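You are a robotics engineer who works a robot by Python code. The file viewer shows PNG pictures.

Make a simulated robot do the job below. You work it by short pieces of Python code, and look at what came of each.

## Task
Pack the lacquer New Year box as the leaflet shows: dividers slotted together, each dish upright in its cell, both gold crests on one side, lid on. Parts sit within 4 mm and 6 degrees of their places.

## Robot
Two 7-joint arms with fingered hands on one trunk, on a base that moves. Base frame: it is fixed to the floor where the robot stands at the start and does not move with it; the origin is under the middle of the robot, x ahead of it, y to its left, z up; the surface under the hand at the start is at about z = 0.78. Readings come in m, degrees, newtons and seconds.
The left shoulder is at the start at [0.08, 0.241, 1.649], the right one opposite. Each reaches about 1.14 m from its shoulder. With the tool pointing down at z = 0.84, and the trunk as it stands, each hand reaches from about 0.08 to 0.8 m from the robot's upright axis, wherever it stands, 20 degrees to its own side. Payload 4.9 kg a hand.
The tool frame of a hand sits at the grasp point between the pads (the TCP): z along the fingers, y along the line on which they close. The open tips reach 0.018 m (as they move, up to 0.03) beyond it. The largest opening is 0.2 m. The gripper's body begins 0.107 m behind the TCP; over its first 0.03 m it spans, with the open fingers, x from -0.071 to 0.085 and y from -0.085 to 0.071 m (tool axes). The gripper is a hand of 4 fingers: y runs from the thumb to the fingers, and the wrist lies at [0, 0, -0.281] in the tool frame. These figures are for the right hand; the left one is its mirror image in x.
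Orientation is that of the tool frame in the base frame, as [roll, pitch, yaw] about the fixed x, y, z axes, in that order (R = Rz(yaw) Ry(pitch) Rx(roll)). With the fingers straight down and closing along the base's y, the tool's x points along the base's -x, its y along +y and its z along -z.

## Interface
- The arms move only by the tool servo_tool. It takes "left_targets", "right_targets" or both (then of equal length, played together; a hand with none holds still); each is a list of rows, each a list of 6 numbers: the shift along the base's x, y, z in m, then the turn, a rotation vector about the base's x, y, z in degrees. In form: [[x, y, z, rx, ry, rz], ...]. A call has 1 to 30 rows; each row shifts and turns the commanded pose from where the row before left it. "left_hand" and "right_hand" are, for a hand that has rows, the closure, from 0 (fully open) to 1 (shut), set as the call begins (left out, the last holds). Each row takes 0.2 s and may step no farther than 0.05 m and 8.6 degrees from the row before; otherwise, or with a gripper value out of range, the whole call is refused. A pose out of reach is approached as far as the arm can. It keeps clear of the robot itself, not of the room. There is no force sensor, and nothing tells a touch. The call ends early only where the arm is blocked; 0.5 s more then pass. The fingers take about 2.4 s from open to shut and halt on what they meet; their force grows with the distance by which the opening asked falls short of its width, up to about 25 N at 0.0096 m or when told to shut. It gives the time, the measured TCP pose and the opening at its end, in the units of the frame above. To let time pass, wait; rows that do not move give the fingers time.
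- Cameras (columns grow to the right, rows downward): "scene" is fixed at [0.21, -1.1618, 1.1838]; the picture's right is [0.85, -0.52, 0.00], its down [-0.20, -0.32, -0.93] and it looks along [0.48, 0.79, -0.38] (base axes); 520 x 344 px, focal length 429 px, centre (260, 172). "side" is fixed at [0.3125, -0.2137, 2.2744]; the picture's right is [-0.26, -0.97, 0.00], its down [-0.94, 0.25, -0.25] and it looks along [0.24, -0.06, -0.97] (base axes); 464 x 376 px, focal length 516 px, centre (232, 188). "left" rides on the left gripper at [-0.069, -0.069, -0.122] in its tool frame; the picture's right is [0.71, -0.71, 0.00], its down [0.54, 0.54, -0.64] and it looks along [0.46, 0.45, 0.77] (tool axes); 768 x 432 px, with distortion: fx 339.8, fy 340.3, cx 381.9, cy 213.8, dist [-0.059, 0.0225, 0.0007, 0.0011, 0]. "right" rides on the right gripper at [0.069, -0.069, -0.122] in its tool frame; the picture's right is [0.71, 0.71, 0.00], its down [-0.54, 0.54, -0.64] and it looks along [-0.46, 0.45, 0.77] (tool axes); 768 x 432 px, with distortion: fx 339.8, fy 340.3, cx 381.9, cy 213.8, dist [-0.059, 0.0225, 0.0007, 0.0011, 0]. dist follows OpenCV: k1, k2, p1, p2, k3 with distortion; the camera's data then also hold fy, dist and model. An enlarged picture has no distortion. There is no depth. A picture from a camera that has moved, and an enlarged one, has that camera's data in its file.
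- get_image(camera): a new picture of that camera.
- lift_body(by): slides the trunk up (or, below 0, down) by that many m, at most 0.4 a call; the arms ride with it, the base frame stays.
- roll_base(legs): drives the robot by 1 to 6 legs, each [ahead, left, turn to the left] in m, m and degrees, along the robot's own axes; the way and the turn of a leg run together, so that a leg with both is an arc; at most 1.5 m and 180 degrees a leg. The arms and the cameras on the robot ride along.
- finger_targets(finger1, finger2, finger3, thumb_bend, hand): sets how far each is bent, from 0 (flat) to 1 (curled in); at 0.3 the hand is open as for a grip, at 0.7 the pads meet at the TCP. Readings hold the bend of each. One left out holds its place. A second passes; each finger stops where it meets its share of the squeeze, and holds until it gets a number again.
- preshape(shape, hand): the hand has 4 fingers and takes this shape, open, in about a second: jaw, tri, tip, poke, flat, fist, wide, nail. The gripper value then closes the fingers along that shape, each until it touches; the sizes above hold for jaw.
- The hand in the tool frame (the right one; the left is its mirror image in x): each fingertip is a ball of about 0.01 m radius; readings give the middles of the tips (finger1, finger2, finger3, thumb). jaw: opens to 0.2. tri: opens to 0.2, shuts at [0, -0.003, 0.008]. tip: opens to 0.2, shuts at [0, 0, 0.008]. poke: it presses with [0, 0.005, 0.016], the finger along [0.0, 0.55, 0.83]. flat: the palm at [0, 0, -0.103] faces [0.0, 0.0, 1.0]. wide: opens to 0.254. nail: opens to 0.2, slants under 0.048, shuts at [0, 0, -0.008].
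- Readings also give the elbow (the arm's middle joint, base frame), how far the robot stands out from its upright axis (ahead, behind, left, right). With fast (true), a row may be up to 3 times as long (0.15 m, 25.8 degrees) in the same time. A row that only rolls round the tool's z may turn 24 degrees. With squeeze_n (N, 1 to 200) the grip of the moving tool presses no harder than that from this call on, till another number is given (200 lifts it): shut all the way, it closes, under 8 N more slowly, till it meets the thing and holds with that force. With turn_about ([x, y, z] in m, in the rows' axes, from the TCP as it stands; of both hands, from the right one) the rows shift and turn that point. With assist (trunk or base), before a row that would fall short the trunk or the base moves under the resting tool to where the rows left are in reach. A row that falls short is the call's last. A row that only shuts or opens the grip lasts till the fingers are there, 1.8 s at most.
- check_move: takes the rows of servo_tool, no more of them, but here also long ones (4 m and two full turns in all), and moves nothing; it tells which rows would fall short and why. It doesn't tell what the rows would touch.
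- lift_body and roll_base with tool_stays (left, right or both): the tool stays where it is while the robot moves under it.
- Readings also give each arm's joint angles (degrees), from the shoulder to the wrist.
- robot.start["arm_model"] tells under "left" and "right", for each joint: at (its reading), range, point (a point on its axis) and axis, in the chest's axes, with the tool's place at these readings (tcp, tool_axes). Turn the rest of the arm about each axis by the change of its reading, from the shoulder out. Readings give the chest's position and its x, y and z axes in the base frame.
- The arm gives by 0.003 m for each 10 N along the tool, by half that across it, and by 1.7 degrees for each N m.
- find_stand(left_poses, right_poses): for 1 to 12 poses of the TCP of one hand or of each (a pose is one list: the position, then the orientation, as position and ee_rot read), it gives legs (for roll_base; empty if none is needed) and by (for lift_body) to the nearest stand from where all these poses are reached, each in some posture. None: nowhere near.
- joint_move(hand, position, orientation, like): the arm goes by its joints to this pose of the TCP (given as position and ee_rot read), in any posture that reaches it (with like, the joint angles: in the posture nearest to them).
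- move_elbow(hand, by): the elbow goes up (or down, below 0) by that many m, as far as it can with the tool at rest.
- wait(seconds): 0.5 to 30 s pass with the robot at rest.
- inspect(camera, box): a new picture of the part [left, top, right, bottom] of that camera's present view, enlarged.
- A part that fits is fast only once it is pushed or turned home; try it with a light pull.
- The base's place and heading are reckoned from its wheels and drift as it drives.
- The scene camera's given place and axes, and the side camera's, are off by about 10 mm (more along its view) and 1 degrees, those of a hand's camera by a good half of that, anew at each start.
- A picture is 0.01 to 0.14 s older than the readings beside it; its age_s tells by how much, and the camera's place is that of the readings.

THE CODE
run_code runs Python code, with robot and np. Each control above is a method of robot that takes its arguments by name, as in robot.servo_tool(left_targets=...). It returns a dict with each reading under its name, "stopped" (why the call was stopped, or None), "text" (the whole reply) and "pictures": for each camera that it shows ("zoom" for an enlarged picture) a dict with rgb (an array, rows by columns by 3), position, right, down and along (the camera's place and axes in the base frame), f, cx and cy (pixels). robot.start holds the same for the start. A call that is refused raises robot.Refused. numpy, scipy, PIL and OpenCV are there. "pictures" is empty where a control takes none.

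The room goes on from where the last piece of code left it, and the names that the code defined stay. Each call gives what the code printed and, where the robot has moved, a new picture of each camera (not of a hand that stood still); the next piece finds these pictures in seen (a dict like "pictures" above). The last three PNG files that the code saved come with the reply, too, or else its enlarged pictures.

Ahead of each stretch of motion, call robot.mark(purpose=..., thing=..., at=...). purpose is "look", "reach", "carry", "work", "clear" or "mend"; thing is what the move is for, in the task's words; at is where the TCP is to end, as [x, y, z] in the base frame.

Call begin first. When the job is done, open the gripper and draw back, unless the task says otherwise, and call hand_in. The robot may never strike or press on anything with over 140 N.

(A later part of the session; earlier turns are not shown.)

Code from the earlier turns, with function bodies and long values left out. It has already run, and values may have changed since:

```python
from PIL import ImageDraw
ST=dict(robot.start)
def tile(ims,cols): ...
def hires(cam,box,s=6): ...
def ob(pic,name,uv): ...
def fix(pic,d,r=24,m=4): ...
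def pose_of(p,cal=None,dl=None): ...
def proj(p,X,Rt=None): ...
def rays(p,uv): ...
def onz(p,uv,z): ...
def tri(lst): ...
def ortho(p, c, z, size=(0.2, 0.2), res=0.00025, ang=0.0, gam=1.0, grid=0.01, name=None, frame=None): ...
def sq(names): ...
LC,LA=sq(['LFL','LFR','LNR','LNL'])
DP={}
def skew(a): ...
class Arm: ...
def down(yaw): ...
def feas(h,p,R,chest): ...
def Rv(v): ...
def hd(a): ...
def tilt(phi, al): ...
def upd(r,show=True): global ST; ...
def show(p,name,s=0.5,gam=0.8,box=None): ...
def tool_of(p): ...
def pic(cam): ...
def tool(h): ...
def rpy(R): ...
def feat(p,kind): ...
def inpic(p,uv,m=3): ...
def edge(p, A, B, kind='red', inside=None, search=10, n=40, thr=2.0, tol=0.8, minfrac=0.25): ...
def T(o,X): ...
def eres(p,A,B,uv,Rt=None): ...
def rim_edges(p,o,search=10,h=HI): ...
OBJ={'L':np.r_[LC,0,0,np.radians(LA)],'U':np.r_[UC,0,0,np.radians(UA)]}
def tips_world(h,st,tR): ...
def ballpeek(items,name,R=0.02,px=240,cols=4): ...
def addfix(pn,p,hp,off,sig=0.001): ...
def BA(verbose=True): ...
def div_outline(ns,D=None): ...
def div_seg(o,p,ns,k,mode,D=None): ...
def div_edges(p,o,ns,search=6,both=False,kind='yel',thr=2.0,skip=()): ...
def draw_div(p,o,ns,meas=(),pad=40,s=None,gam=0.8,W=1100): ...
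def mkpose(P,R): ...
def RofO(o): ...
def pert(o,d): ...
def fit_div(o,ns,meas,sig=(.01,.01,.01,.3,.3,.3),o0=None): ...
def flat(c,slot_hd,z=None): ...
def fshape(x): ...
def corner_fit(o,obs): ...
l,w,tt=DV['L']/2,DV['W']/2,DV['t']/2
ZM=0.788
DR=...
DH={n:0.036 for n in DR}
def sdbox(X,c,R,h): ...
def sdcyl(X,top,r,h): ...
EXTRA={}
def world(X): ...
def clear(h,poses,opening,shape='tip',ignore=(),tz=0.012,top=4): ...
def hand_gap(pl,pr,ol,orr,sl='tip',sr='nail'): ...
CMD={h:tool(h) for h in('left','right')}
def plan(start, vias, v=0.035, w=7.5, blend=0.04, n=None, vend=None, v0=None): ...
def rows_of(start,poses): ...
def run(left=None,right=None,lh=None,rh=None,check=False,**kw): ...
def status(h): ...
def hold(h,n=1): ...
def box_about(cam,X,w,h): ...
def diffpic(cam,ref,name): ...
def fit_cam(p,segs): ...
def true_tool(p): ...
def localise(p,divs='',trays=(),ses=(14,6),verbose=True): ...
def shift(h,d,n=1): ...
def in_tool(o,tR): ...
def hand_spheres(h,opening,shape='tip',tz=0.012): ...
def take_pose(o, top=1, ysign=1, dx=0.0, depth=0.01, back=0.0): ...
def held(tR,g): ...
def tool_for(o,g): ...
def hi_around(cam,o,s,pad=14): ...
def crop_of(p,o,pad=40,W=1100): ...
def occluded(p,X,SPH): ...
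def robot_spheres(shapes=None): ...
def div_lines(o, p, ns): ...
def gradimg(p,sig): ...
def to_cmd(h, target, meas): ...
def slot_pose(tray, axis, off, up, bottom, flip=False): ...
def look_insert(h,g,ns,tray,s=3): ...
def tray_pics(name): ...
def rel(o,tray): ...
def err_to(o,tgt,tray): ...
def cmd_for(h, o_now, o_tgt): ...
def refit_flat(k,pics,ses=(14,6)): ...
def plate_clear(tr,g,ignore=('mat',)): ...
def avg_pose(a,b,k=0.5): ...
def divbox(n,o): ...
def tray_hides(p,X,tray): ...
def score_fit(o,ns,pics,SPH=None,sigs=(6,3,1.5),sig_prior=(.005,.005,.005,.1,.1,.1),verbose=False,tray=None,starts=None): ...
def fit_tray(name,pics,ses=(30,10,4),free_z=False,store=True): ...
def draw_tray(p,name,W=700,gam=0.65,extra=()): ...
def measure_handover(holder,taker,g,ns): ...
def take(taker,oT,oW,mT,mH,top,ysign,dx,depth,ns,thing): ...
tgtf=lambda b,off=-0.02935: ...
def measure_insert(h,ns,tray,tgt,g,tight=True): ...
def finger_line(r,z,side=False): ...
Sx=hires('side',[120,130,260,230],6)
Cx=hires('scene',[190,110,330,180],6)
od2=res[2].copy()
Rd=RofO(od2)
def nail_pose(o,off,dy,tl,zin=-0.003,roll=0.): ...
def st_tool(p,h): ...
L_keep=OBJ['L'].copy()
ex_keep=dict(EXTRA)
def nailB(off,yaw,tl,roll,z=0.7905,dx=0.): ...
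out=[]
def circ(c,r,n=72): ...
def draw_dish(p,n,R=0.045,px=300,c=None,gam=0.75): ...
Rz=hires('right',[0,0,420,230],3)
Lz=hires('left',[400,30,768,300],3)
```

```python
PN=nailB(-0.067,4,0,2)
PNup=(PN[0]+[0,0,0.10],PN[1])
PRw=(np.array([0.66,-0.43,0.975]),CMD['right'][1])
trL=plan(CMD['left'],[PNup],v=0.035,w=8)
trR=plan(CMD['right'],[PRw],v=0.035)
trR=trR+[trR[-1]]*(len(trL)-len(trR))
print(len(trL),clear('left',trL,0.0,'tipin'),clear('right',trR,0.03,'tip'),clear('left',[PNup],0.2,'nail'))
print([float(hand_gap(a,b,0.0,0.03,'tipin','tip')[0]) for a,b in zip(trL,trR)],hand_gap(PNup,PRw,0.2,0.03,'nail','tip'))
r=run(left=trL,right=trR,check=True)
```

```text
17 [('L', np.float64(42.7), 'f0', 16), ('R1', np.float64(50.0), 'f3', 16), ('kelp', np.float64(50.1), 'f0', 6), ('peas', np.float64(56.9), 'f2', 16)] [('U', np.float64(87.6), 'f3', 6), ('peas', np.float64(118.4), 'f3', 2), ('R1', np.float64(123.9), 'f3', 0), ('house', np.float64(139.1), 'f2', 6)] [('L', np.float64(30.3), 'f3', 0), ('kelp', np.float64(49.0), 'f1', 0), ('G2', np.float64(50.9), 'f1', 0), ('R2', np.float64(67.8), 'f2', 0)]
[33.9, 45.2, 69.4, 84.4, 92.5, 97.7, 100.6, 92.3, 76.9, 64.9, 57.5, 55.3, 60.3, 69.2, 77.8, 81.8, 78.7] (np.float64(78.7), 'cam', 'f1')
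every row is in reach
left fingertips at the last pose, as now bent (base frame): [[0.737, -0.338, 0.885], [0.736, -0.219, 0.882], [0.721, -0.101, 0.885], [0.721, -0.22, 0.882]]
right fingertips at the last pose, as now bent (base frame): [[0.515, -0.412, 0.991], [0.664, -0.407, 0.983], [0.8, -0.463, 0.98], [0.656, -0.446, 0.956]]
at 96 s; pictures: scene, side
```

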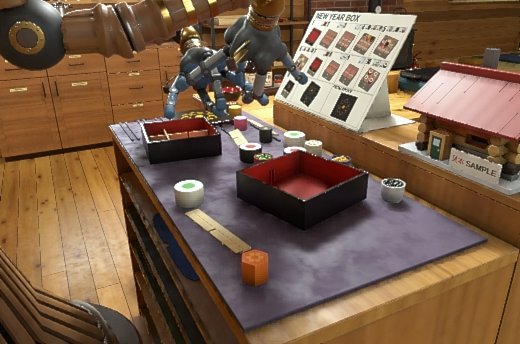

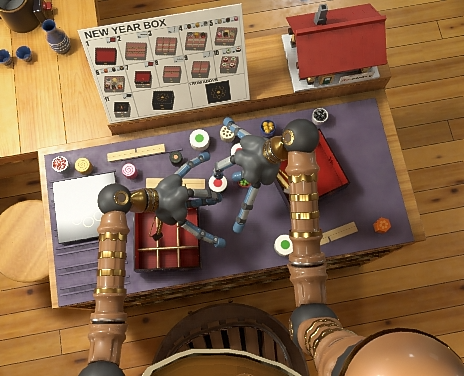

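```python
robot.mark(purpose='mend',thing='fourth divider',at=PN[0].tolist())
run(left=trL,right=trR)
upd(robot.preshape(shape='nail',hand='left'))
run(left=plan(CMD['left'],[(PN[0]+[0,0,0.062],PN[1])],n=10),lh=0.78)
L8=hires('left',[60,0,768,420],2)
SPH=robot_spheres()
tl=localise(L8,trays=['L'],ses=(14,6))
o8=score_fit(od2,2,[L8],SPH,(5,2),(.002,.002,.0007,.03,.01,.01),starts=[np.zeros(6)],verbose=True)
print(tl[0],(tl[0]-CMD['left'][0])*1000,in_tool(o8,tl))
draw_div(L8,od2,2,[],pad=200,W=1000).save('z1.png')
tile([draw_dish(L8,n) for n in('R1','peas','R2','kelp','pink')],5).save('z2.png')
```

```text
left t=100.3 [ 0.7281 -0.2206  0.8907] err mm [-1.  -0.5  0.2] deg [-0.12  0.3  -0.19] open 0.0001 q [-20.5, 23.0, -15.2, 73.5, 4.9, -94.2, 38.9] chest z 1.5672
   tips [[-0.1146, -0.0001, 0.0067], [0.0006, 0.0071, 0.008], [0.1149, -0.0002, 0.0062], [-0.0001, -0.0069, 0.0081]] [0.26, 0.71, 0.26, 0.7]
right t=100.3 [ 0.6594 -0.4299  0.9759] err mm [-0.6  0.1  0.9] deg [0.1  0.01 0.01] open 0.0292 q [-0.3, 7.1, 27.5, 100.5, 33.1, -115.0, -93.6] chest z 1.5672
   tips [[0.1465, 0.0001, -0.0133], [-0.0005, 0.0241, 0.0077], [-0.1429, 0.0002, -0.0103], [-0.0001, -0.0234, 0.008]] [0.0, 0.64, 0.0, 0.64]
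left t=103.9 [ 0.7291 -0.22    0.8533] err mm [-0.1  0.   0.8] deg [-0.05  0.25 -0.15] open 0.0546 q [-20.9, 23.3, -15.2, 67.9, 4.9, -88.8, 38.8] chest z 1.5672
   tips [[-0.1423, -0.0006, -0.0102], [0.0, 0.0341, -0.0075], [0.1464, 0.0001, -0.0126], [0.0001, -0.039, 0.0002]] [0.0, 0.65, 0.0, 0.53]
dl [ 0.1  0.6 -0.4] [-0.04 -0.   -0.01] n 2 res 0.04 0.1
-157.7 [ 0.6  0.3 -0.4] [-0.5  0.2 -0. ]
[ 0.7292 -0.2196  0.8529] [0.0866 0.535  0.4033] (array([0.0634, 0.0202, 0.0568]), array([[ 0.9432,  0.3309,  0.0294],
       [ 0.3308, -0.9276, -0.1737],
       [-0.0302,  0.1736, -0.9844]]))
at 104 s; pictures: scene, right, left, side, z1.png, z2.png
```

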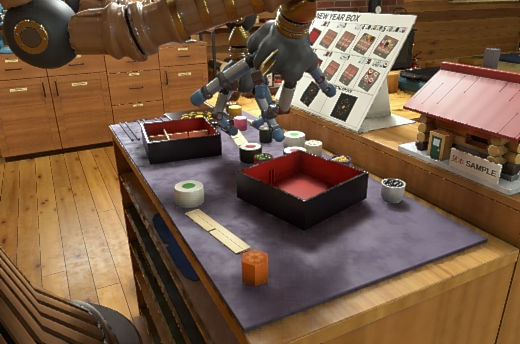

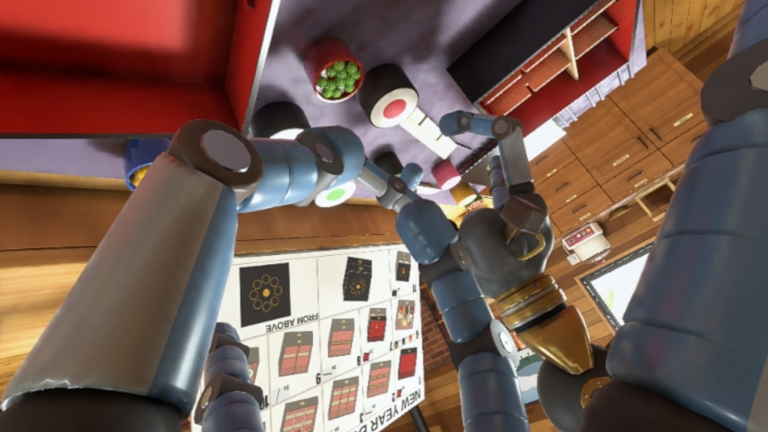

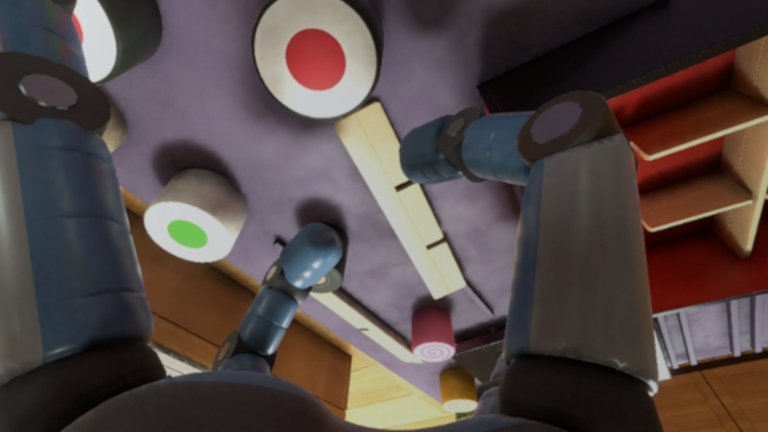

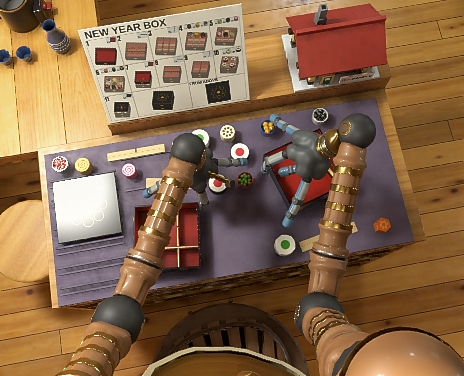

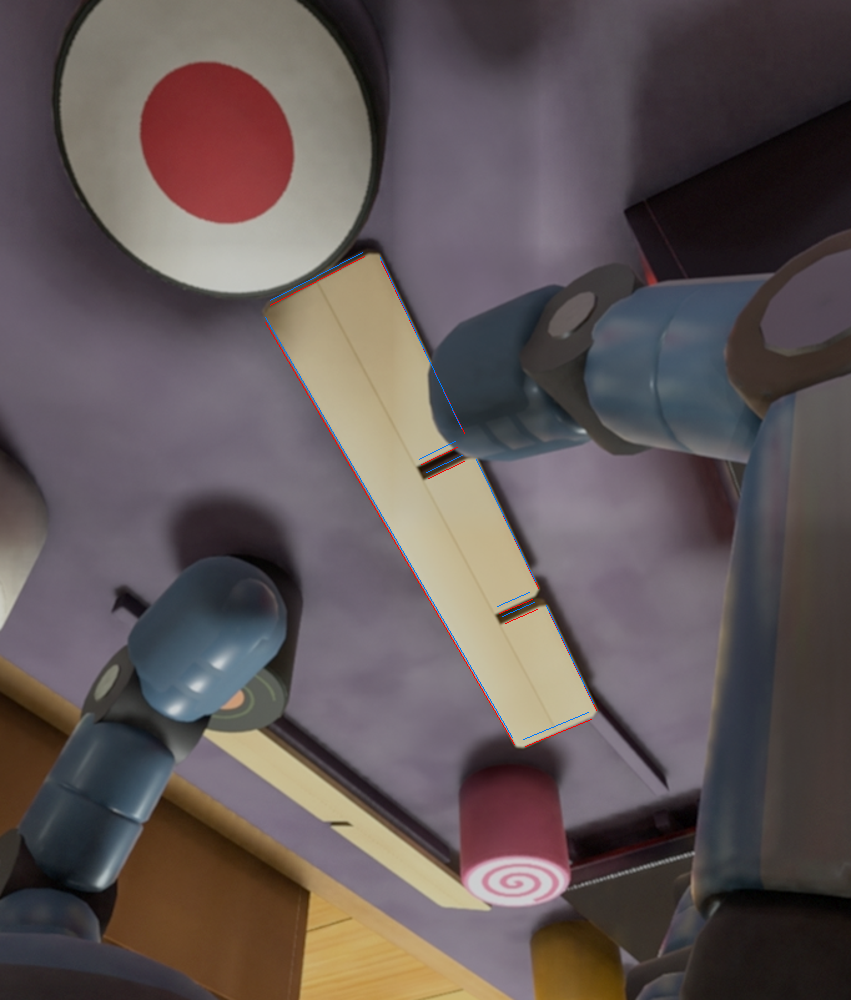

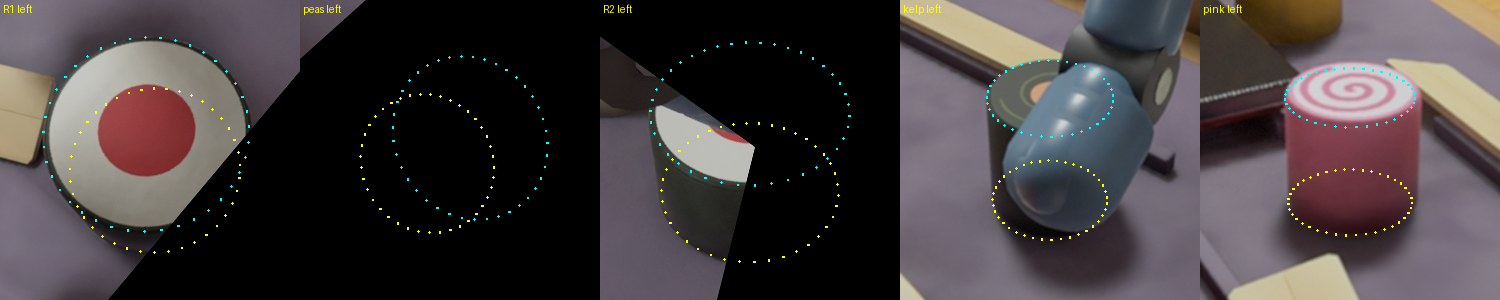

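```python
r=robot.get_image(camera='scene'); print(r['text'][:900])
tg=to_cmd('left',(PN[0]+[0,0,-0.0003],PN[1]),tl); print(tg[0],CMD['left'][0])
path=[(PN[0]+[0,0,z],PN[1]) for z in np.arange(0,0.06,0.004)]
print(clear('left',path,0.042,'nail',ignore=('div_d','mat'),top=6))
print(in_tool(od2,PN))
for s_ in(1,-1):
    E=T(od2,np.array([[x,s_*w,-tt] for x in np.linspace(-l,l,351)])); Et=(E-PN[0])@PN[1]
    for xx_ in(-0.008,0,0.008):
        i=np.abs(Et[:,0]-xx_).argmin(); print(s_,Et[i].round(4),E[i,2].round(4))
```

```text
taken
[ 0.7291 -0.2206  0.7898] [ 0.7292 -0.2201  0.8525]
[('L', np.float64(4.3), 'f3', 0), ('R2', np.float64(5.1), 'f2', 0), ('peas', np.float64(6.0), 'f2', 0), ('kelp', np.float64(10.8), 'f1', 0), ('rail_d', np.float64(13.6), 'f1', 0), ('R1', np.float64(16.4), 'f3', 0)]
(array([ 0.0632,  0.0224, -0.0058]), array([[ 0.9427,  0.3327,  0.0254],
       [ 0.3323, -0.929 , -0.1627],
       [-0.0305,  0.1618, -0.9864]]))
1 [-0.0078 -0.0181  0.0006] 0.7892
1 [ 0.0002 -0.0153  0.0004] 0.7896
1 [ 0.0082 -0.0124  0.0001] 0.7899
-1 [-0.0079  0.0134 -0.0046] 0.7955
-1 [ 0.0001  0.0162 -0.0048] 0.7959
-1 [ 0.0081  0.019  -0.0051] 0.7962
at 104 s; pictures: none, as the robot has not moved
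```

```python
PN=nailB(-0.067,4.3,0,5,z=0.7915)
path=[(PN[0]+[0,0,z],PN[1]) for z in np.arange(0,0.06,0.004)]
print(clear('left',path,0.042,'nail',ignore=('div_d','mat'),top=6))
tg=to_cmd('left',PN,tl)
run(left=plan(CMD['left'],[(tg[0]+[0,0,0.04],tg[1]),tg],v=0.016,w=4,blend=0.01,vend=0.002),lh=0.79)
L9=hires('left',[60,0,768,420],2)
tl=localise(L9,divs='d',trays=['L'],ses=(10,5)); print(tl[0]-PN[0],tips_world('left',ST,tl))
draw_div(L9,od2,2,[],pad=200,W=900).save('z1.png')
show(hires('scene',[190,100,330,180],6),'z2.png',1.2)
```

```text
[('L', np.float64(4.7), 'f3', 0), ('R2', np.float64(5.0), 'f2', 0), ('peas', np.float64(5.1), 'f2', 0), ('kelp', np.float64(12.7), 'f1', 0), ('rail_d', np.float64(13.9), 'f1', 0), ('R1', np.float64(16.2), 'f3', 0)]
left t=105.8 [ 0.7283 -0.2214  0.7926] err mm [-0.7 -0.8  1.5] deg [ 0.13  0.   -0.08] open 0.0418 q [-22.2, 22.9, -15.9, 59.7, 2.6, -78.0, 41.0] chest z 1.5673
   tips [[-0.1447, 0.0004, -0.0128], [0.0002, 0.03, -0.0083], [0.1385, 0.0001, -0.0057], [-0.0005, -0.0296, -0.0089]] [0.0, 0.67, 0.0, 0.57]
dl [ 1.   0.9 -0.5] [0.14 0.01 0.08] n 10 res 0.47 1.6
[0.     0.     0.0007] [[ 0.7397 -0.3645  0.8042]
 [ 0.7582 -0.2177  0.8033]
 [ 0.718  -0.0821  0.7987]
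 [ 0.699  -0.223   0.7984]]
at 106 s; pictures: scene, left, side, z1.png, z2.png
```

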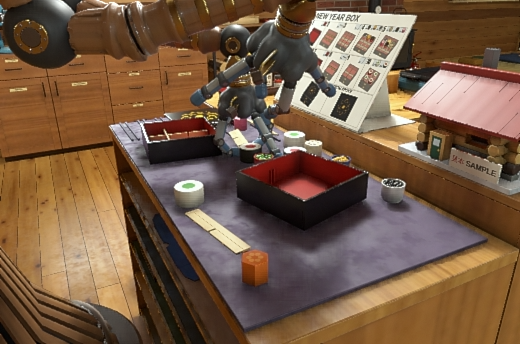

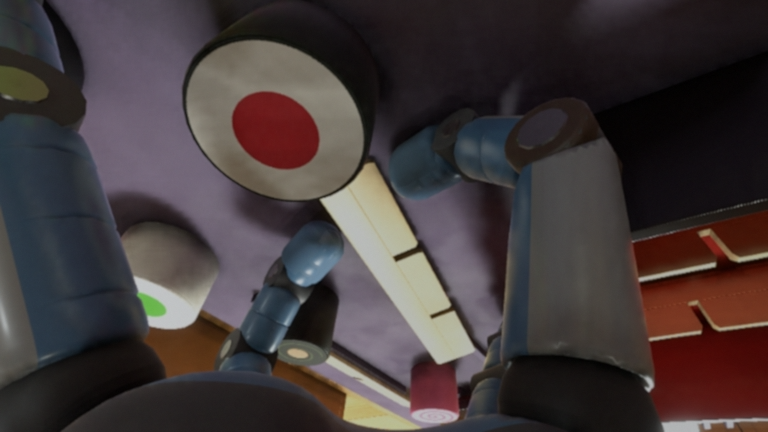

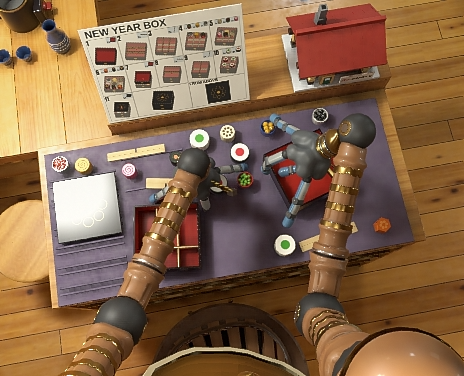

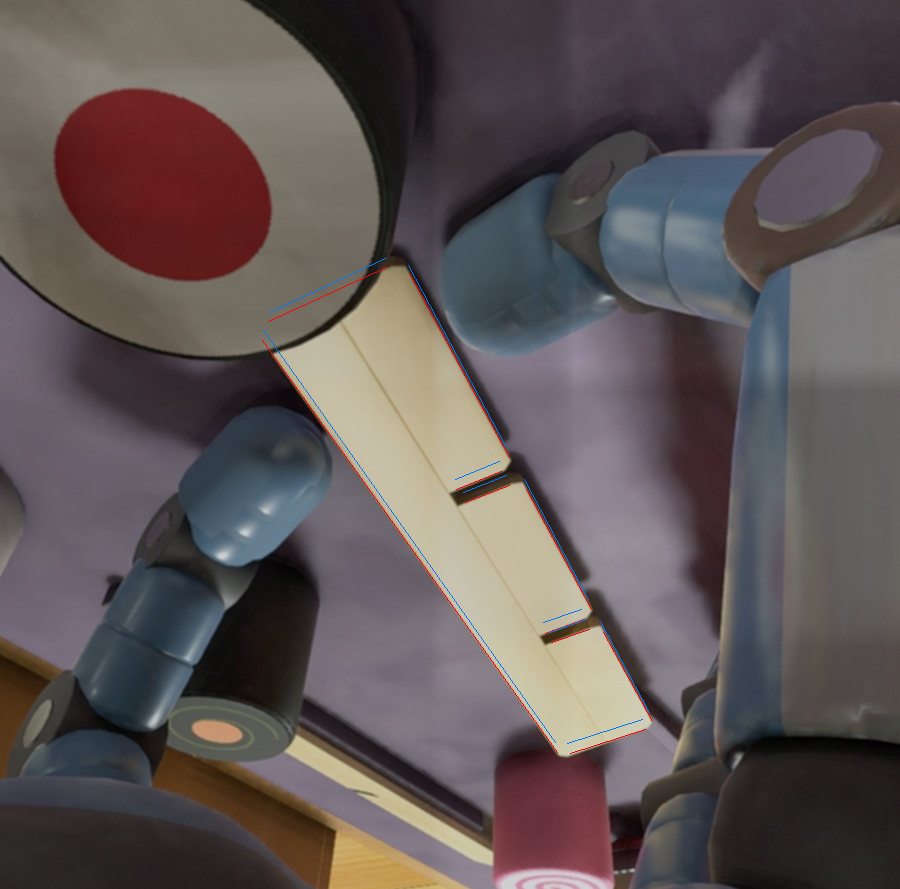

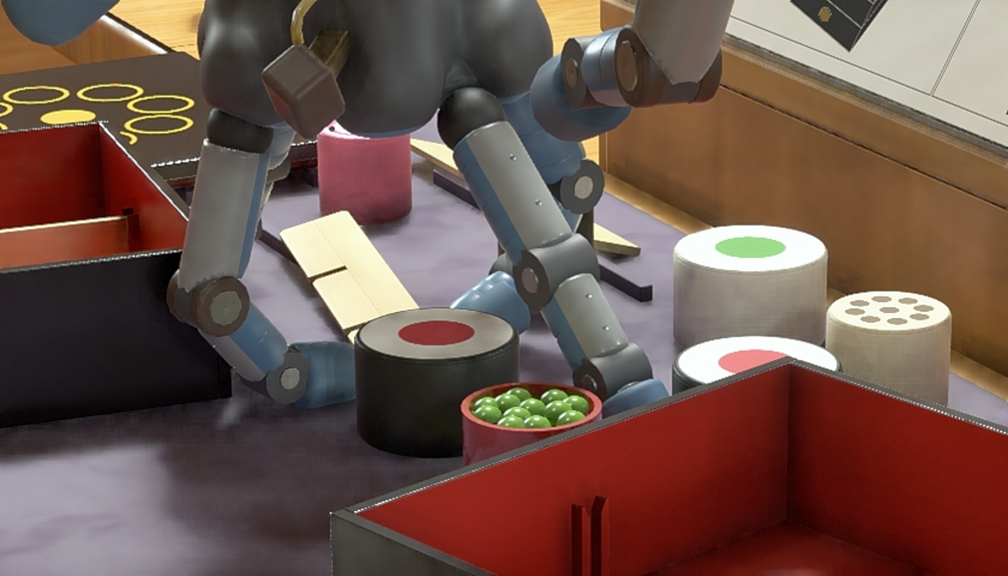

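```python
run(left=hold('left'),lh=1.0,squeeze_n=5)
L9=hires('left',[60,0,768,420],2)
draw_div(L9,od2,2,[],pad=200,W=900).save('z1.png')
show(hires('scene',[190,100,330,180],6),'z2.png',1.2)
```

```text
left t=106.9 [ 0.7272 -0.2204  0.7926] err mm [-1.9  0.2  1.5] deg [ 0.2   0.2  -0.01] open 0.0285 q [-22.2, 22.9, -15.9, 59.7, 2.6, -77.9, 41.0] chest z 1.5672
   tips [[-0.1397, 0.0002, -0.0081], [0.0, 0.0226, -0.0103], [0.1385, 0.0001, -0.0057], [0.0006, -0.0233, -0.0091]] [0.0, 0.71, 0.0, 0.59]
at 107 s; pictures: scene, left, side, z1.png, z2.png
```

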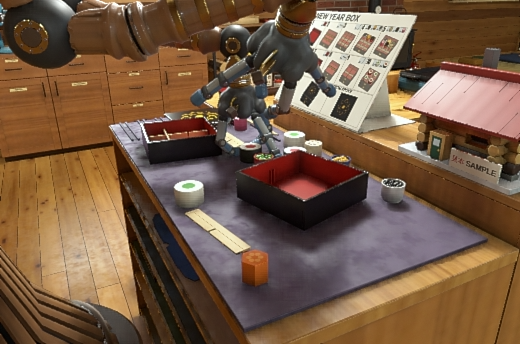

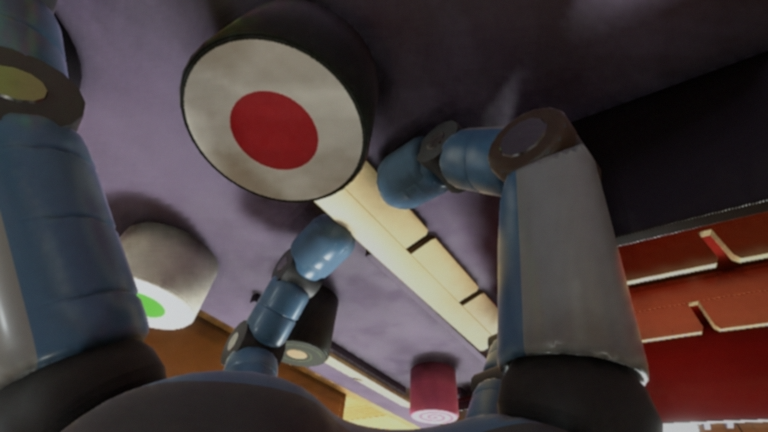

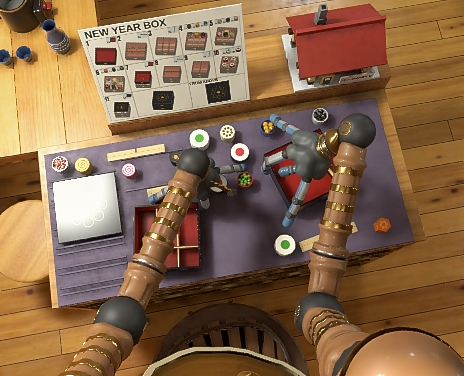

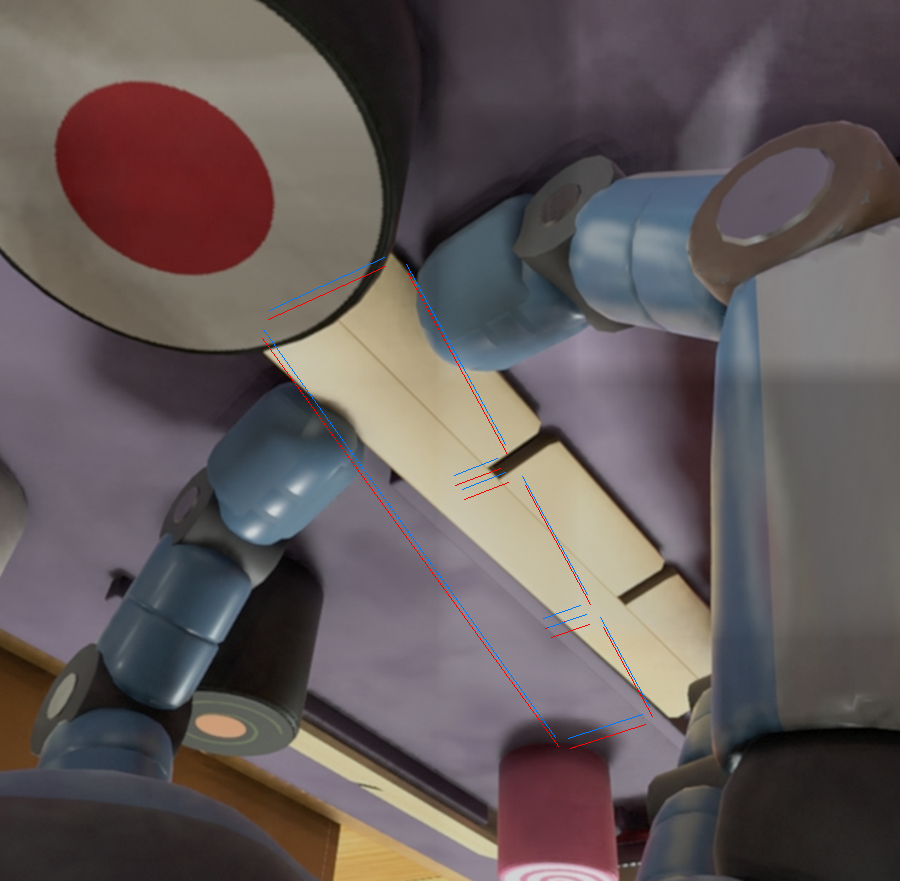

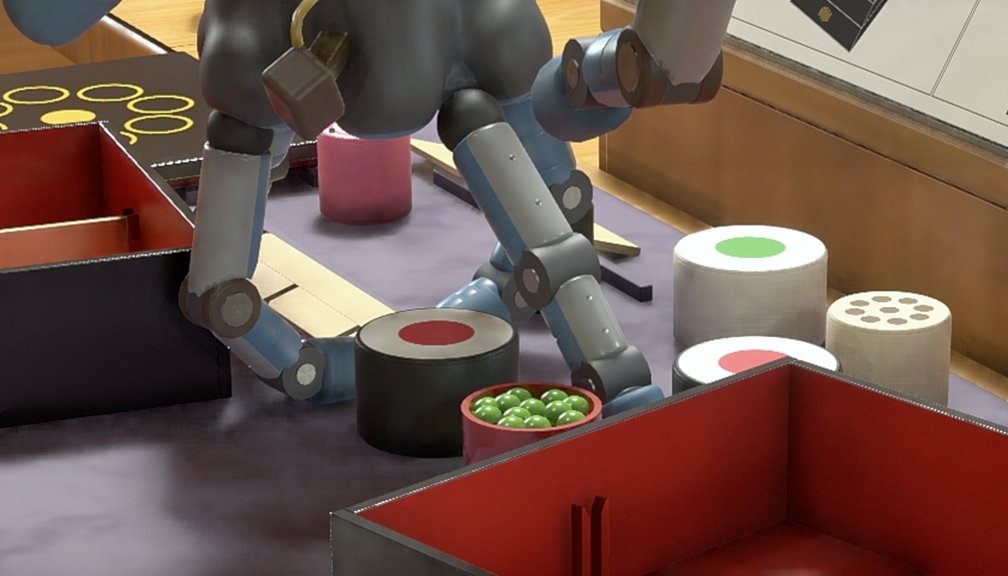

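```python
p0,R0c=CMD['left']
run(left=[(p0+[0,0,z],R0c) for z in(0.006,0.014,0.022,0.030,0.038,0.044)])
L9=hires('left',[60,0,768,420],2); SPH=robot_spheres()
g1=(np.array([0.067,0.003,0.004]),Rv([0,0,3])@Rv([0,-5,0])@np.diag([1.,-1,-1]))
o0=held(tool_of(L9),g1); Cx=hi_around('scene',o0,6,20); Sx=hi_around('side',o0,6,14)
for p in(Sx,Cx): p['blur']=0.6
o1=score_fit(o0,2,[L9],SPH,(12,6,2),(.004,.003,.003,.08,.1,.1),starts=[np.zeros(6),np.r_[0,0,-.003,0,.05,0],np.r_[0,0,.003,0,-.05,0],np.r_[0,.004,0,0,0,.06],np.r_[0,-.004,0,0,0,-.06]],verbose=True); gD=in_tool(o1,tool_of(L9)); print(gD)
draw_div(L9,o1,2,[],pad=150,W=900).save('z1.png')
tile([draw_div(p,o1,2,[],pad=80,W=700) for p in(Sx,Cx)],2).save('z2.png')
```

```text
left t=108.6 [ 0.7291 -0.2211  0.8361] err mm [ 0.  -0.5  1. ] deg [ 0.13  0.05 -0.18] open 0.0243 q [-21.5, 21.7, -15.7, 67.5, 2.2, -84.5, 40.6] chest z 1.5672
   tips [[-0.1217, 0.0004, 0.0035], [-0.0006, 0.0215, -0.0078], [0.1294, -0.0003, 0.0003], [-0.0001, -0.0217, -0.008]] [0.22, 0.71, 0.16, 0.6]
-70.1 [-2.4  0.8 -5.8] [-3.1  7.7 -0.9]
-70.1 [-2.4  0.7 -5.9] [-3.1  7.8 -1.1]
-70.1 [-2.4  0.7 -5.9] [-3.1  7.8 -1.1]
-70.1 [-2.4  0.7 -6. ] [-3.1  7.8 -1.1]
(array([0.0642, 0.0021, 0.0096]), array([[ 0.9732,  0.0603,  0.2218],
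       [ 0.0711, -0.9966, -0.0411],
       [ 0.2186,  0.0558, -0.9742]]))
at 109 s; pictures: scene, left, side, z1.png, z2.png
```

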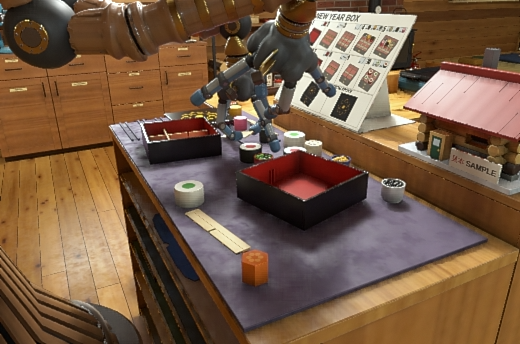

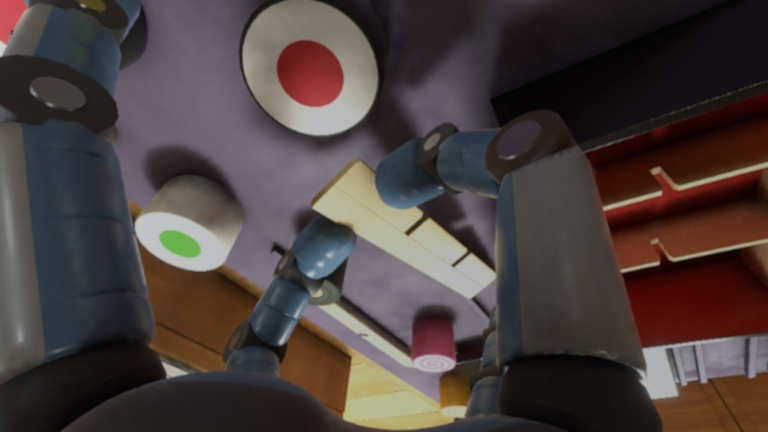

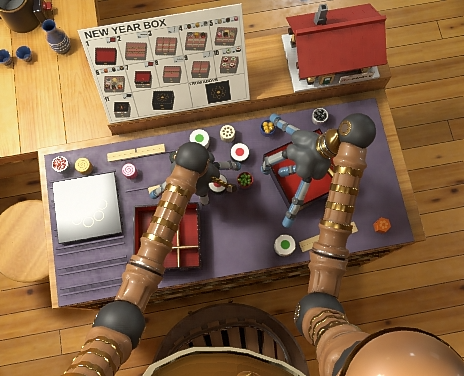

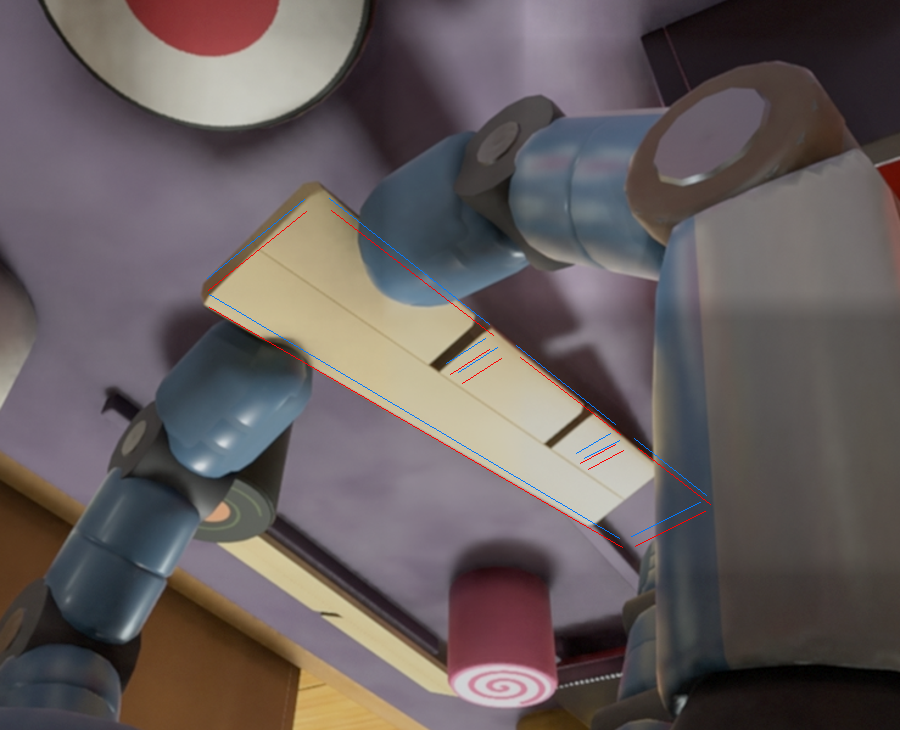

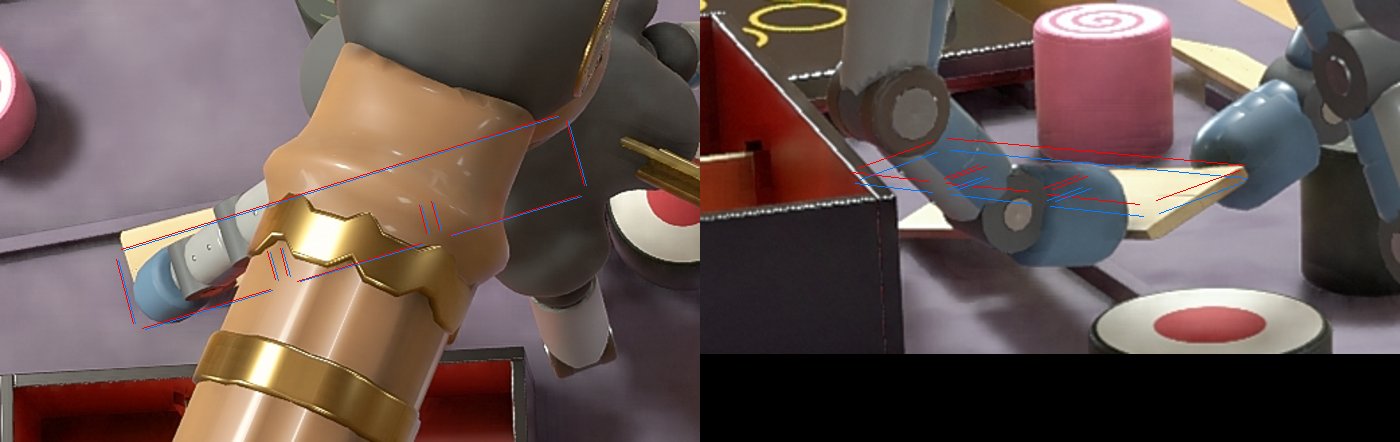

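```python
res=[]
for ro in(0,10,20,28):
    g1=(np.array([0.064,0.004,0.016]),Rv([0,0,4])@Rv([0,-16,0])@Rv([-ro,0,0])@np.diag([1.,-1,-1]))
    o0=held(tool_of(L9),g1)
    o1=score_fit(o0,2,[L9,Cx,Sx],SPH,(8,4,2),(.003,.003,.003,.1,.05,.05),starts=[np.zeros(6)],verbose=True); res.append(o1); g_=in_tool(o1,tool_of(L9))
    print(ro,g_[0],g_[1].round(3).tolist()); print(T(o1,np.array([[l,w,-tt],[l,-w,-tt],[-l,w,-tt],[-l,-w,-tt]])).tolist())
tile([draw_div(p,o,2,[],pad=60,W=650) for o in(res[1],res[3]) for p in(L9,Cx)],2).save('z1.png')
```

```text
-168.5 [ 1.  -3.8 -3. ] [-13.    1.5  -2.9]
0 [0.0638 0.0078 0.0191] [[0.948, 0.051, 0.314], [0.12, -0.972, -0.202], [0.295, 0.229, -0.927]]
[[0.7265775078020821, -0.07364216655105442, 0.7872775879786226], [0.7551229555941362, -0.07308378165835237, 0.7968094092454484], [0.7134920826423592, -0.24123469344999277, 0.83628296090872], [0.7420375304344133, -0.24067630855729072, 0.8458147821755457]]
-185.2 [-0.9 -3.1 -2.5] [-1.3  1.2 -2.9]
10 [0.0623 0.0073 0.0176] [[0.951, 0.062, 0.303], [0.12, -0.977, -0.175], [0.286, 0.203, -0.937]]
[[0.7258181234939656, -0.07479024794360647, 0.7899576863104026], [0.7546200519116064, -0.0745417893190741, 0.7986982347907322], [0.712910372798878, -0.2428824336885581, 0.8372695988005795], [0.7417123012165189, -0.24263397506402573, 0.846010147280909]]
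-187.2 [-0.9 -2.5 -3. ] [ 8.6  1.3 -2.7]
20 [0.0624 0.0073 0.0176] [[0.951, 0.06, 0.302], [0.118, -0.977, -0.177], [0.285, 0.204, -0.937]]
[[0.7255595446061187, -0.07472433012491143, 0.7899885563820053], [0.7543481707027029, -0.07440251756989265, 0.7987704379657264], [0.7130401763698442, -0.24287657162139104, 0.8371913009915527], [0.7418288024664283, -0.24255475906637225, 0.8459731825752738]]
-204.3 [ 0.  -1.9 -4.3] [11.8  1.6 -2.4]
28 [0.0629 0.0076 0.0188] [[0.952, 0.033, 0.305], [0.116, -0.959, -0.258], [0.284, 0.281, -0.917]]
[[0.726378072449792, -0.07449507512491924, 0.7877548465934516], [0.7543600933479804, -0.07343996855614363, 0.7987958273733404], [0.7141193579690372, -0.2426838926671311, 0.8348956524099828], [0.7421013788672257, -0.2416287860983555, 0.8459366331898716]]
at 109 s; pictures: z1.png
```

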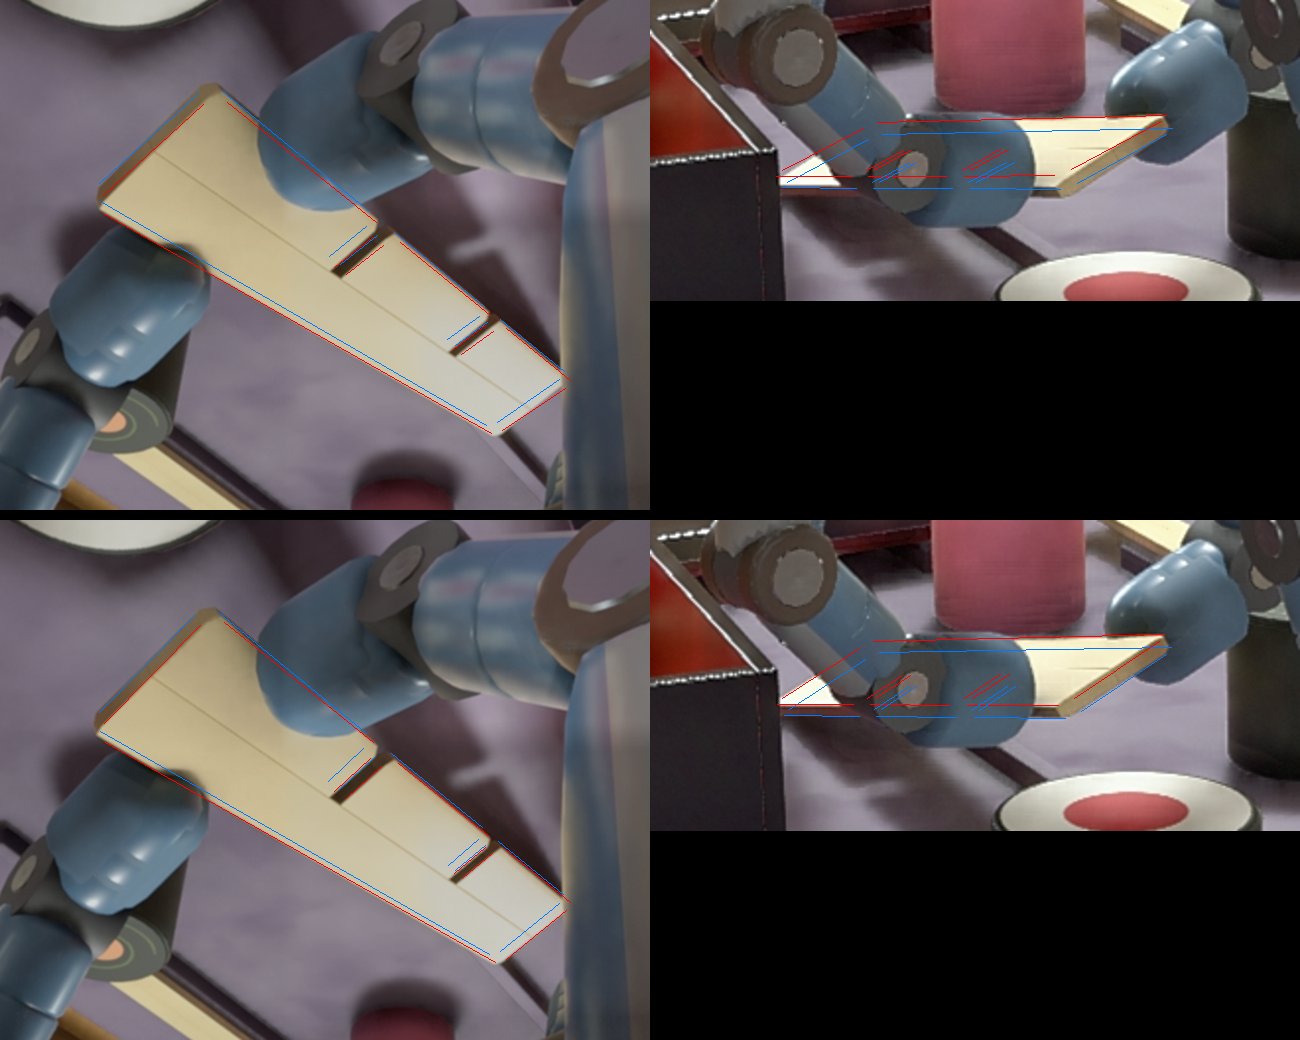

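```python
oD=res[3]; tl9=tool_of(L9); gD=in_tool(oD,tl9); EXTRA.pop('div_d',None)
PX=np.array([[x,y,-tt] for x in np.linspace(-l,l,26) for y in(-w,w)]); PXt=PX@gD[1].T+gD[0]
S_,lab=hand_spheres('left',0.0245,'nailin'); S_=S_[S_[:,2]>-0.07]
p_now,R_now=CMD['left']; dz_true=tl9[0]-p_now
def dragpose(x,y,dyaw,z):
    # rigid rotation about the trailing end keeps the low corner on the mat
    ax=R_now[:,1].copy(); ax[2]=0; ax/=np.linalg.norm(ax)
    lo,hi=-25,25
    for _ in range(22):
        m=(lo+hi)/2; R=Rv(-ax*m)@R_now
        if (PXt@R.T)[:,2].min()+z>(PXt@R_now.T)[:,2].min()+p_now[2]: lo=m
        else: hi=m
    return np.array([x,y,z]),Rv([0,0,dyaw])@R
zc=0.862; Rz_=dragpose(0,0,0,zc)[1]; print(rpy(R_now),rpy(Rz_))
keep=['L','R1','peas','R2','U','G1','kelp']
def cl(x,y,dy,det=False):
    R=Rv([0,0,dy])@Rz_; p=np.array([x,y,zc])
    X=np.vstack([PXt@R.T+p,S_[:,:3]@R.T+p]); rad=np.r_[np.zeros(len(PXt)),S_[:,3]]
    d=world(X); v={n:(d[n]-rad) for n in keep}
    if det: return sorted([(round(float(a.min())*1000,1),n,'plate' if a.argmin()<len(PXt) else 'hand') for n,a in v.items()])[:3]
    return min(a.min() for a in v.values())
# for stations along the way, best sideways offset and yaw
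st=[(0.729,-0.221),(0.705,-0.245),(0.68,-0.265),(0.655,-0.28),(0.63,-0.295),(0.60,-0.305),(0.57,-0.315),(0.54,-0.32),(0.51,-0.318)]
for x,y in st:
    best=[]
    for oy in np.arange(-0.03,0.031,0.01):
        for dy in np.arange(-75,6,3): best.append((min(cl(x,y+oy,dy),0.02)-abs(oy)*0.05,y+oy,dy))
    best.sort(reverse=True); print(x,[(round(b[1],3),int(b[2]),round(b[0]*1000,1)) for b in best[:6]],cl(x,best[0][1],best[0][2],True))
```

```text
[174.7512  -0.0601  94.469 ] [174.7523  10.888   94.4691]
0.729 [(np.float64(-0.221), -3, np.float64(20.0)), (np.float64(-0.221), -6, np.float64(20.0)), (np.float64(-0.231), 0, np.float64(19.5)), (np.float64(-0.231), -3, np.float64(19.5)), (np.float64(-0.231), -6, np.float64(19.5)), (np.float64(-0.231), -9, np.float64(19.5))] [(20.8, 'L', 'hand'), (39.4, 'R1', 'plate'), (49.2, 'kelp', 'plate')]
0.705 [(np.float64(-0.245), -12, np.float64(20.0)), (np.float64(-0.245), -15, np.float64(20.0)), (np.float64(-0.245), -18, np.float64(20.0)), (np.float64(-0.245), -21, np.float64(20.0)), (np.float64(-0.245), -9, np.float64(19.6)), (np.float64(-0.255), -9, np.float64(19.5))] [(26.1, 'L', 'hand'), (30.4, 'R1', 'plate'), (49.7, 'peas', 'hand')]
0.68 [(np.float64(-0.265), -21, np.float64(20.0)), (np.float64(-0.265), -24, np.float64(20.0)), (np.float64(-0.265), -27, np.float64(20.0)), (np.float64(-0.265), -30, np.float64(20.0)), (np.float64(-0.265), -33, np.float64(20.0)), (np.float64(-0.255), -21, np.float64(19.5))] [(25.3, 'L', 'hand'), (26.6, 'R1', 'plate'), (52.0, 'kelp', 'plate')]
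0.655 [(np.float64(-0.26), -42, np.float64(19.0)), (np.float64(-0.26), -45, np.float64(19.0)), (np.float64(-0.27), -36, np.float64(18.7)), (np.float64(-0.27), -33, np.float64(18.6)), (np.float64(-0.26), -48, np.float64(17.5)), (np.float64(-0.27), -39, np.float64(17.0))] [(20.0, 'L', 'plate'), (22.0, 'R1', 'plate'), (32.0, 'kelp', 'plate')]
0.63 [(np.float64(-0.265), -51, np.float64(13.6)), (np.float64(-0.275), -42, np.float64(12.7)), (np.float64(-0.275), -45, np.float64(12.5)), (np.float64(-0.285), -39, np.float64(11.9)), (np.float64(-0.285), -36, np.float64(11.8)), (np.float64(-0.265), -48, np.float64(11.7))] [(15.1, 'R1', 'plate'), (16.2, 'L', 'plate'), (48.7, 'kelp', 'plate')]
0.6 [(np.float64(-0.275), -54, np.float64(10.7)), (np.float64(-0.285), -51, np.float64(10.4)), (np.float64(-0.275), -57, np.float64(8.5)), (np.float64(-0.295), -48, np.float64(7.9)), (np.float64(-0.275), -51, np.float64(6.0)), (np.float64(-0.285), -54, np.float64(5.4))] [(12.2, 'L', 'plate'), (15.0, 'R1', 'plate'), (58.0, 'G1', 'hand')]
0.57 [(np.float64(-0.345), -33, np.float64(18.5)), (np.float64(-0.345), -30, np.float64(18.1)), (np.float64(-0.345), -27, np.float64(16.7)), (np.float64(-0.345), -36, np.float64(16.4)), (np.float64(-0.345), -24, np.float64(15.7)), (np.float64(-0.345), -21, np.float64(15.0))] [(21.3, 'L', 'hand'), (25.1, 'R1', 'plate'), (53.1, 'U', 'hand')]
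0.54 [(np.float64(-0.32), -51, np.float64(20.0)), (np.float64(-0.33), -45, np.float64(19.5)), (np.float64(-0.33), -48, np.float64(19.5)), (np.float64(-0.33), -42, np.float64(19.4)), (np.float64(-0.34), -30, np.float64(19.0)), (np.float64(-0.34), -33, np.float64(19.0))] [(20.0, 'L', 'hand'), (22.6, 'R1', 'plate'), (50.0, 'G1', 'hand')]
0.51 [(np.float64(-0.318), -48, np.float64(20.0)), (np.float64(-0.318), -51, np.float64(20.0)), (np.float64(-0.318), -54, np.float64(20.0)), (np.float64(-0.318), -57, np.float64(20.0)), (np.float64(-0.318), -60, np.float64(20.0)), (np.float64(-0.318), -63, np.float64(20.0))] [(20.7, 'L', 'hand'), (56.8, 'G1', 'hand'), (56.8, 'R1', 'plate')]
at 109 s; pictures: none, as the robot has not moved
```

```python
V=[(0.720,-0.231,-3),(0.70,-0.247,-12),(0.675,-0.262,-23),(0.65,-0.272,-34),(0.625,-0.282,-42),(0.60,-0.296,-45),(0.57,-0.313,-48),(0.54,-0.319,-55),(0.505,-0.315,-66)]
vias=[dragpose(0.7285,-0.2215,0,0.85)]+[(np.array([x,y,zc]),Rv([0,0,dy])@Rz_) for x,y,dy in V]
trD=plan(CMD['left'],vias,v=0.018,w=4,blend=0.012)
for p,R in trD:
    X=np.vstack([PXt@R.T+p,S_[:,:3]@R.T+p]); rad=np.r_[np.zeros(len(PXt)),S_[:,3]]; d=world(X); v={n:(d[n]-rad) for n in keep}
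    e=(PXt[-2:]@R.T+p)
    print(p.round(3),e.mean(0)[:2].round(3),e[:,2].min().round(4),sorted([(round(float(a.min())*1000,1),n,'plate' if a.argmin()<len(PXt) else 'hand') for n,a in v.items()])[:2],hand_gap((p,R),CMD['right'],0.025,0.03,'nailin','tip')[0])
Pfin=(np.array([0.503,-0.316,0.7905]),down(4.3-66))
print(clear('left',[Pfin,(Pfin[0]+Pfin[1][:,0]*0.026,Pfin[1])],0.042,'nail',ignore=('mat',)))
r=run(left=trD,check=True)
```

```text
[ 0.729 -0.221  0.841] [ 0.74  -0.076] 0.7863 [(11.4, 'L', 'hand'), (16.8, 'R2', 'hand')] 79.0
[ 0.727 -0.223  0.851] [ 0.74  -0.081] 0.7863 [(15.6, 'L', 'hand'), (27.1, 'R1', 'plate')] 85.8
[ 0.722 -0.229  0.859] [ 0.739 -0.091] 0.7863 [(18.6, 'L', 'hand'), (33.0, 'R1', 'plate')] 86.3
[ 0.714 -0.236  0.862] [ 0.739 -0.102] 0.7864 [(19.5, 'L', 'hand'), (33.0, 'R1', 'plate')] 73.0
[ 0.705 -0.243  0.862] [ 0.74  -0.111] 0.7864 [(20.9, 'L', 'hand'), (31.3, 'R1', 'plate')] 62.8
[ 0.696 -0.249  0.862] [ 0.74 -0.12] 0.7864 [(22.0, 'L', 'hand'), (30.2, 'R1', 'plate')] 55.5
[ 0.687 -0.255  0.862] [ 0.74  -0.128] 0.7864 [(22.9, 'L', 'hand'), (30.2, 'R1', 'plate')] 51.8
[ 0.678 -0.26   0.862] [ 0.739 -0.138] 0.7864 [(23.7, 'L', 'hand'), (29.0, 'R1', 'plate')] 51.2
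[ 0.669 -0.264  0.862] [ 0.739 -0.146] 0.7864 [(21.1, 'L', 'plate'), (26.0, 'R1', 'plate')] 54.2
[ 0.66  -0.268  0.862] [ 0.738 -0.155] 0.7864 [(18.8, 'L', 'plate'), (23.3, 'R1', 'plate')] 60.3
[ 0.651 -0.272  0.862] [ 0.736 -0.164] 0.7864 [(17.3, 'L', 'plate'), (20.4, 'R1', 'plate')] 68.3
[ 0.64  -0.276  0.862] [ 0.732 -0.175] 0.7864 [(15.9, 'L', 'plate'), (17.1, 'R1', 'plate')] 78.1
[ 0.627 -0.282  0.862] [ 0.725 -0.187] 0.7864 [(14.0, 'R1', 'plate'), (15.0, 'L', 'plate')] 70.0
[ 0.611 -0.29   0.862] [ 0.714 -0.199] 0.7864 [(10.0, 'L', 'hand'), (12.2, 'R1', 'plate')] 57.8
[ 0.596 -0.298  0.862] [ 0.701 -0.211] 0.7864 [(0.2, 'L', 'hand'), (12.9, 'R1', 'plate')] 47.4
[ 0.58  -0.307  0.862] [ 0.688 -0.223] 0.7864 [(-4.7, 'L', 'hand'), (12.8, 'R1', 'plate')] 40.6
[ 0.564 -0.314  0.862] [ 0.675 -0.234] 0.7864 [(7.2, 'L', 'hand'), (11.6, 'R1', 'plate')] 38.8
[ 0.547 -0.317  0.862] [ 0.664 -0.245] 0.7864 [(12.7, 'R1', 'plate'), (18.9, 'L', 'hand')] 43.9
[ 0.533 -0.318  0.862] [ 0.654 -0.254] 0.7864 [(19.0, 'R1', 'plate'), (28.0, 'L', 'hand')] 52.5
[ 0.52  -0.317  0.862] [ 0.645 -0.261] 0.7864 [(27.0, 'R1', 'plate'), (35.1, 'L', 'hand')] 53.3
[ 0.51  -0.316  0.862] [ 0.638 -0.267] 0.7864 [(35.1, 'R1', 'plate'), (41.3, 'L', 'hand')] 46.9
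[ 0.505 -0.315  0.862] [ 0.634 -0.27 ] 0.7864 [(39.4, 'R1', 'plate'), (44.4, 'L', 'hand')] 44.3
[('L', np.float64(18.4), 'f0', 1), ('G1', np.float64(23.3), 'f1', 0), ('R1', np.float64(29.5), 'f0', 1), ('U', np.float64(66.4), 'f1', 0)]
every row is in reach
left fingertips at the last pose, as now bent (base frame): [[0.399, -0.372, 0.882], [0.517, -0.332, 0.871], [0.617, -0.255, 0.837], [0.495, -0.294, 0.867]]
at 109 s; pictures: scene, side
```

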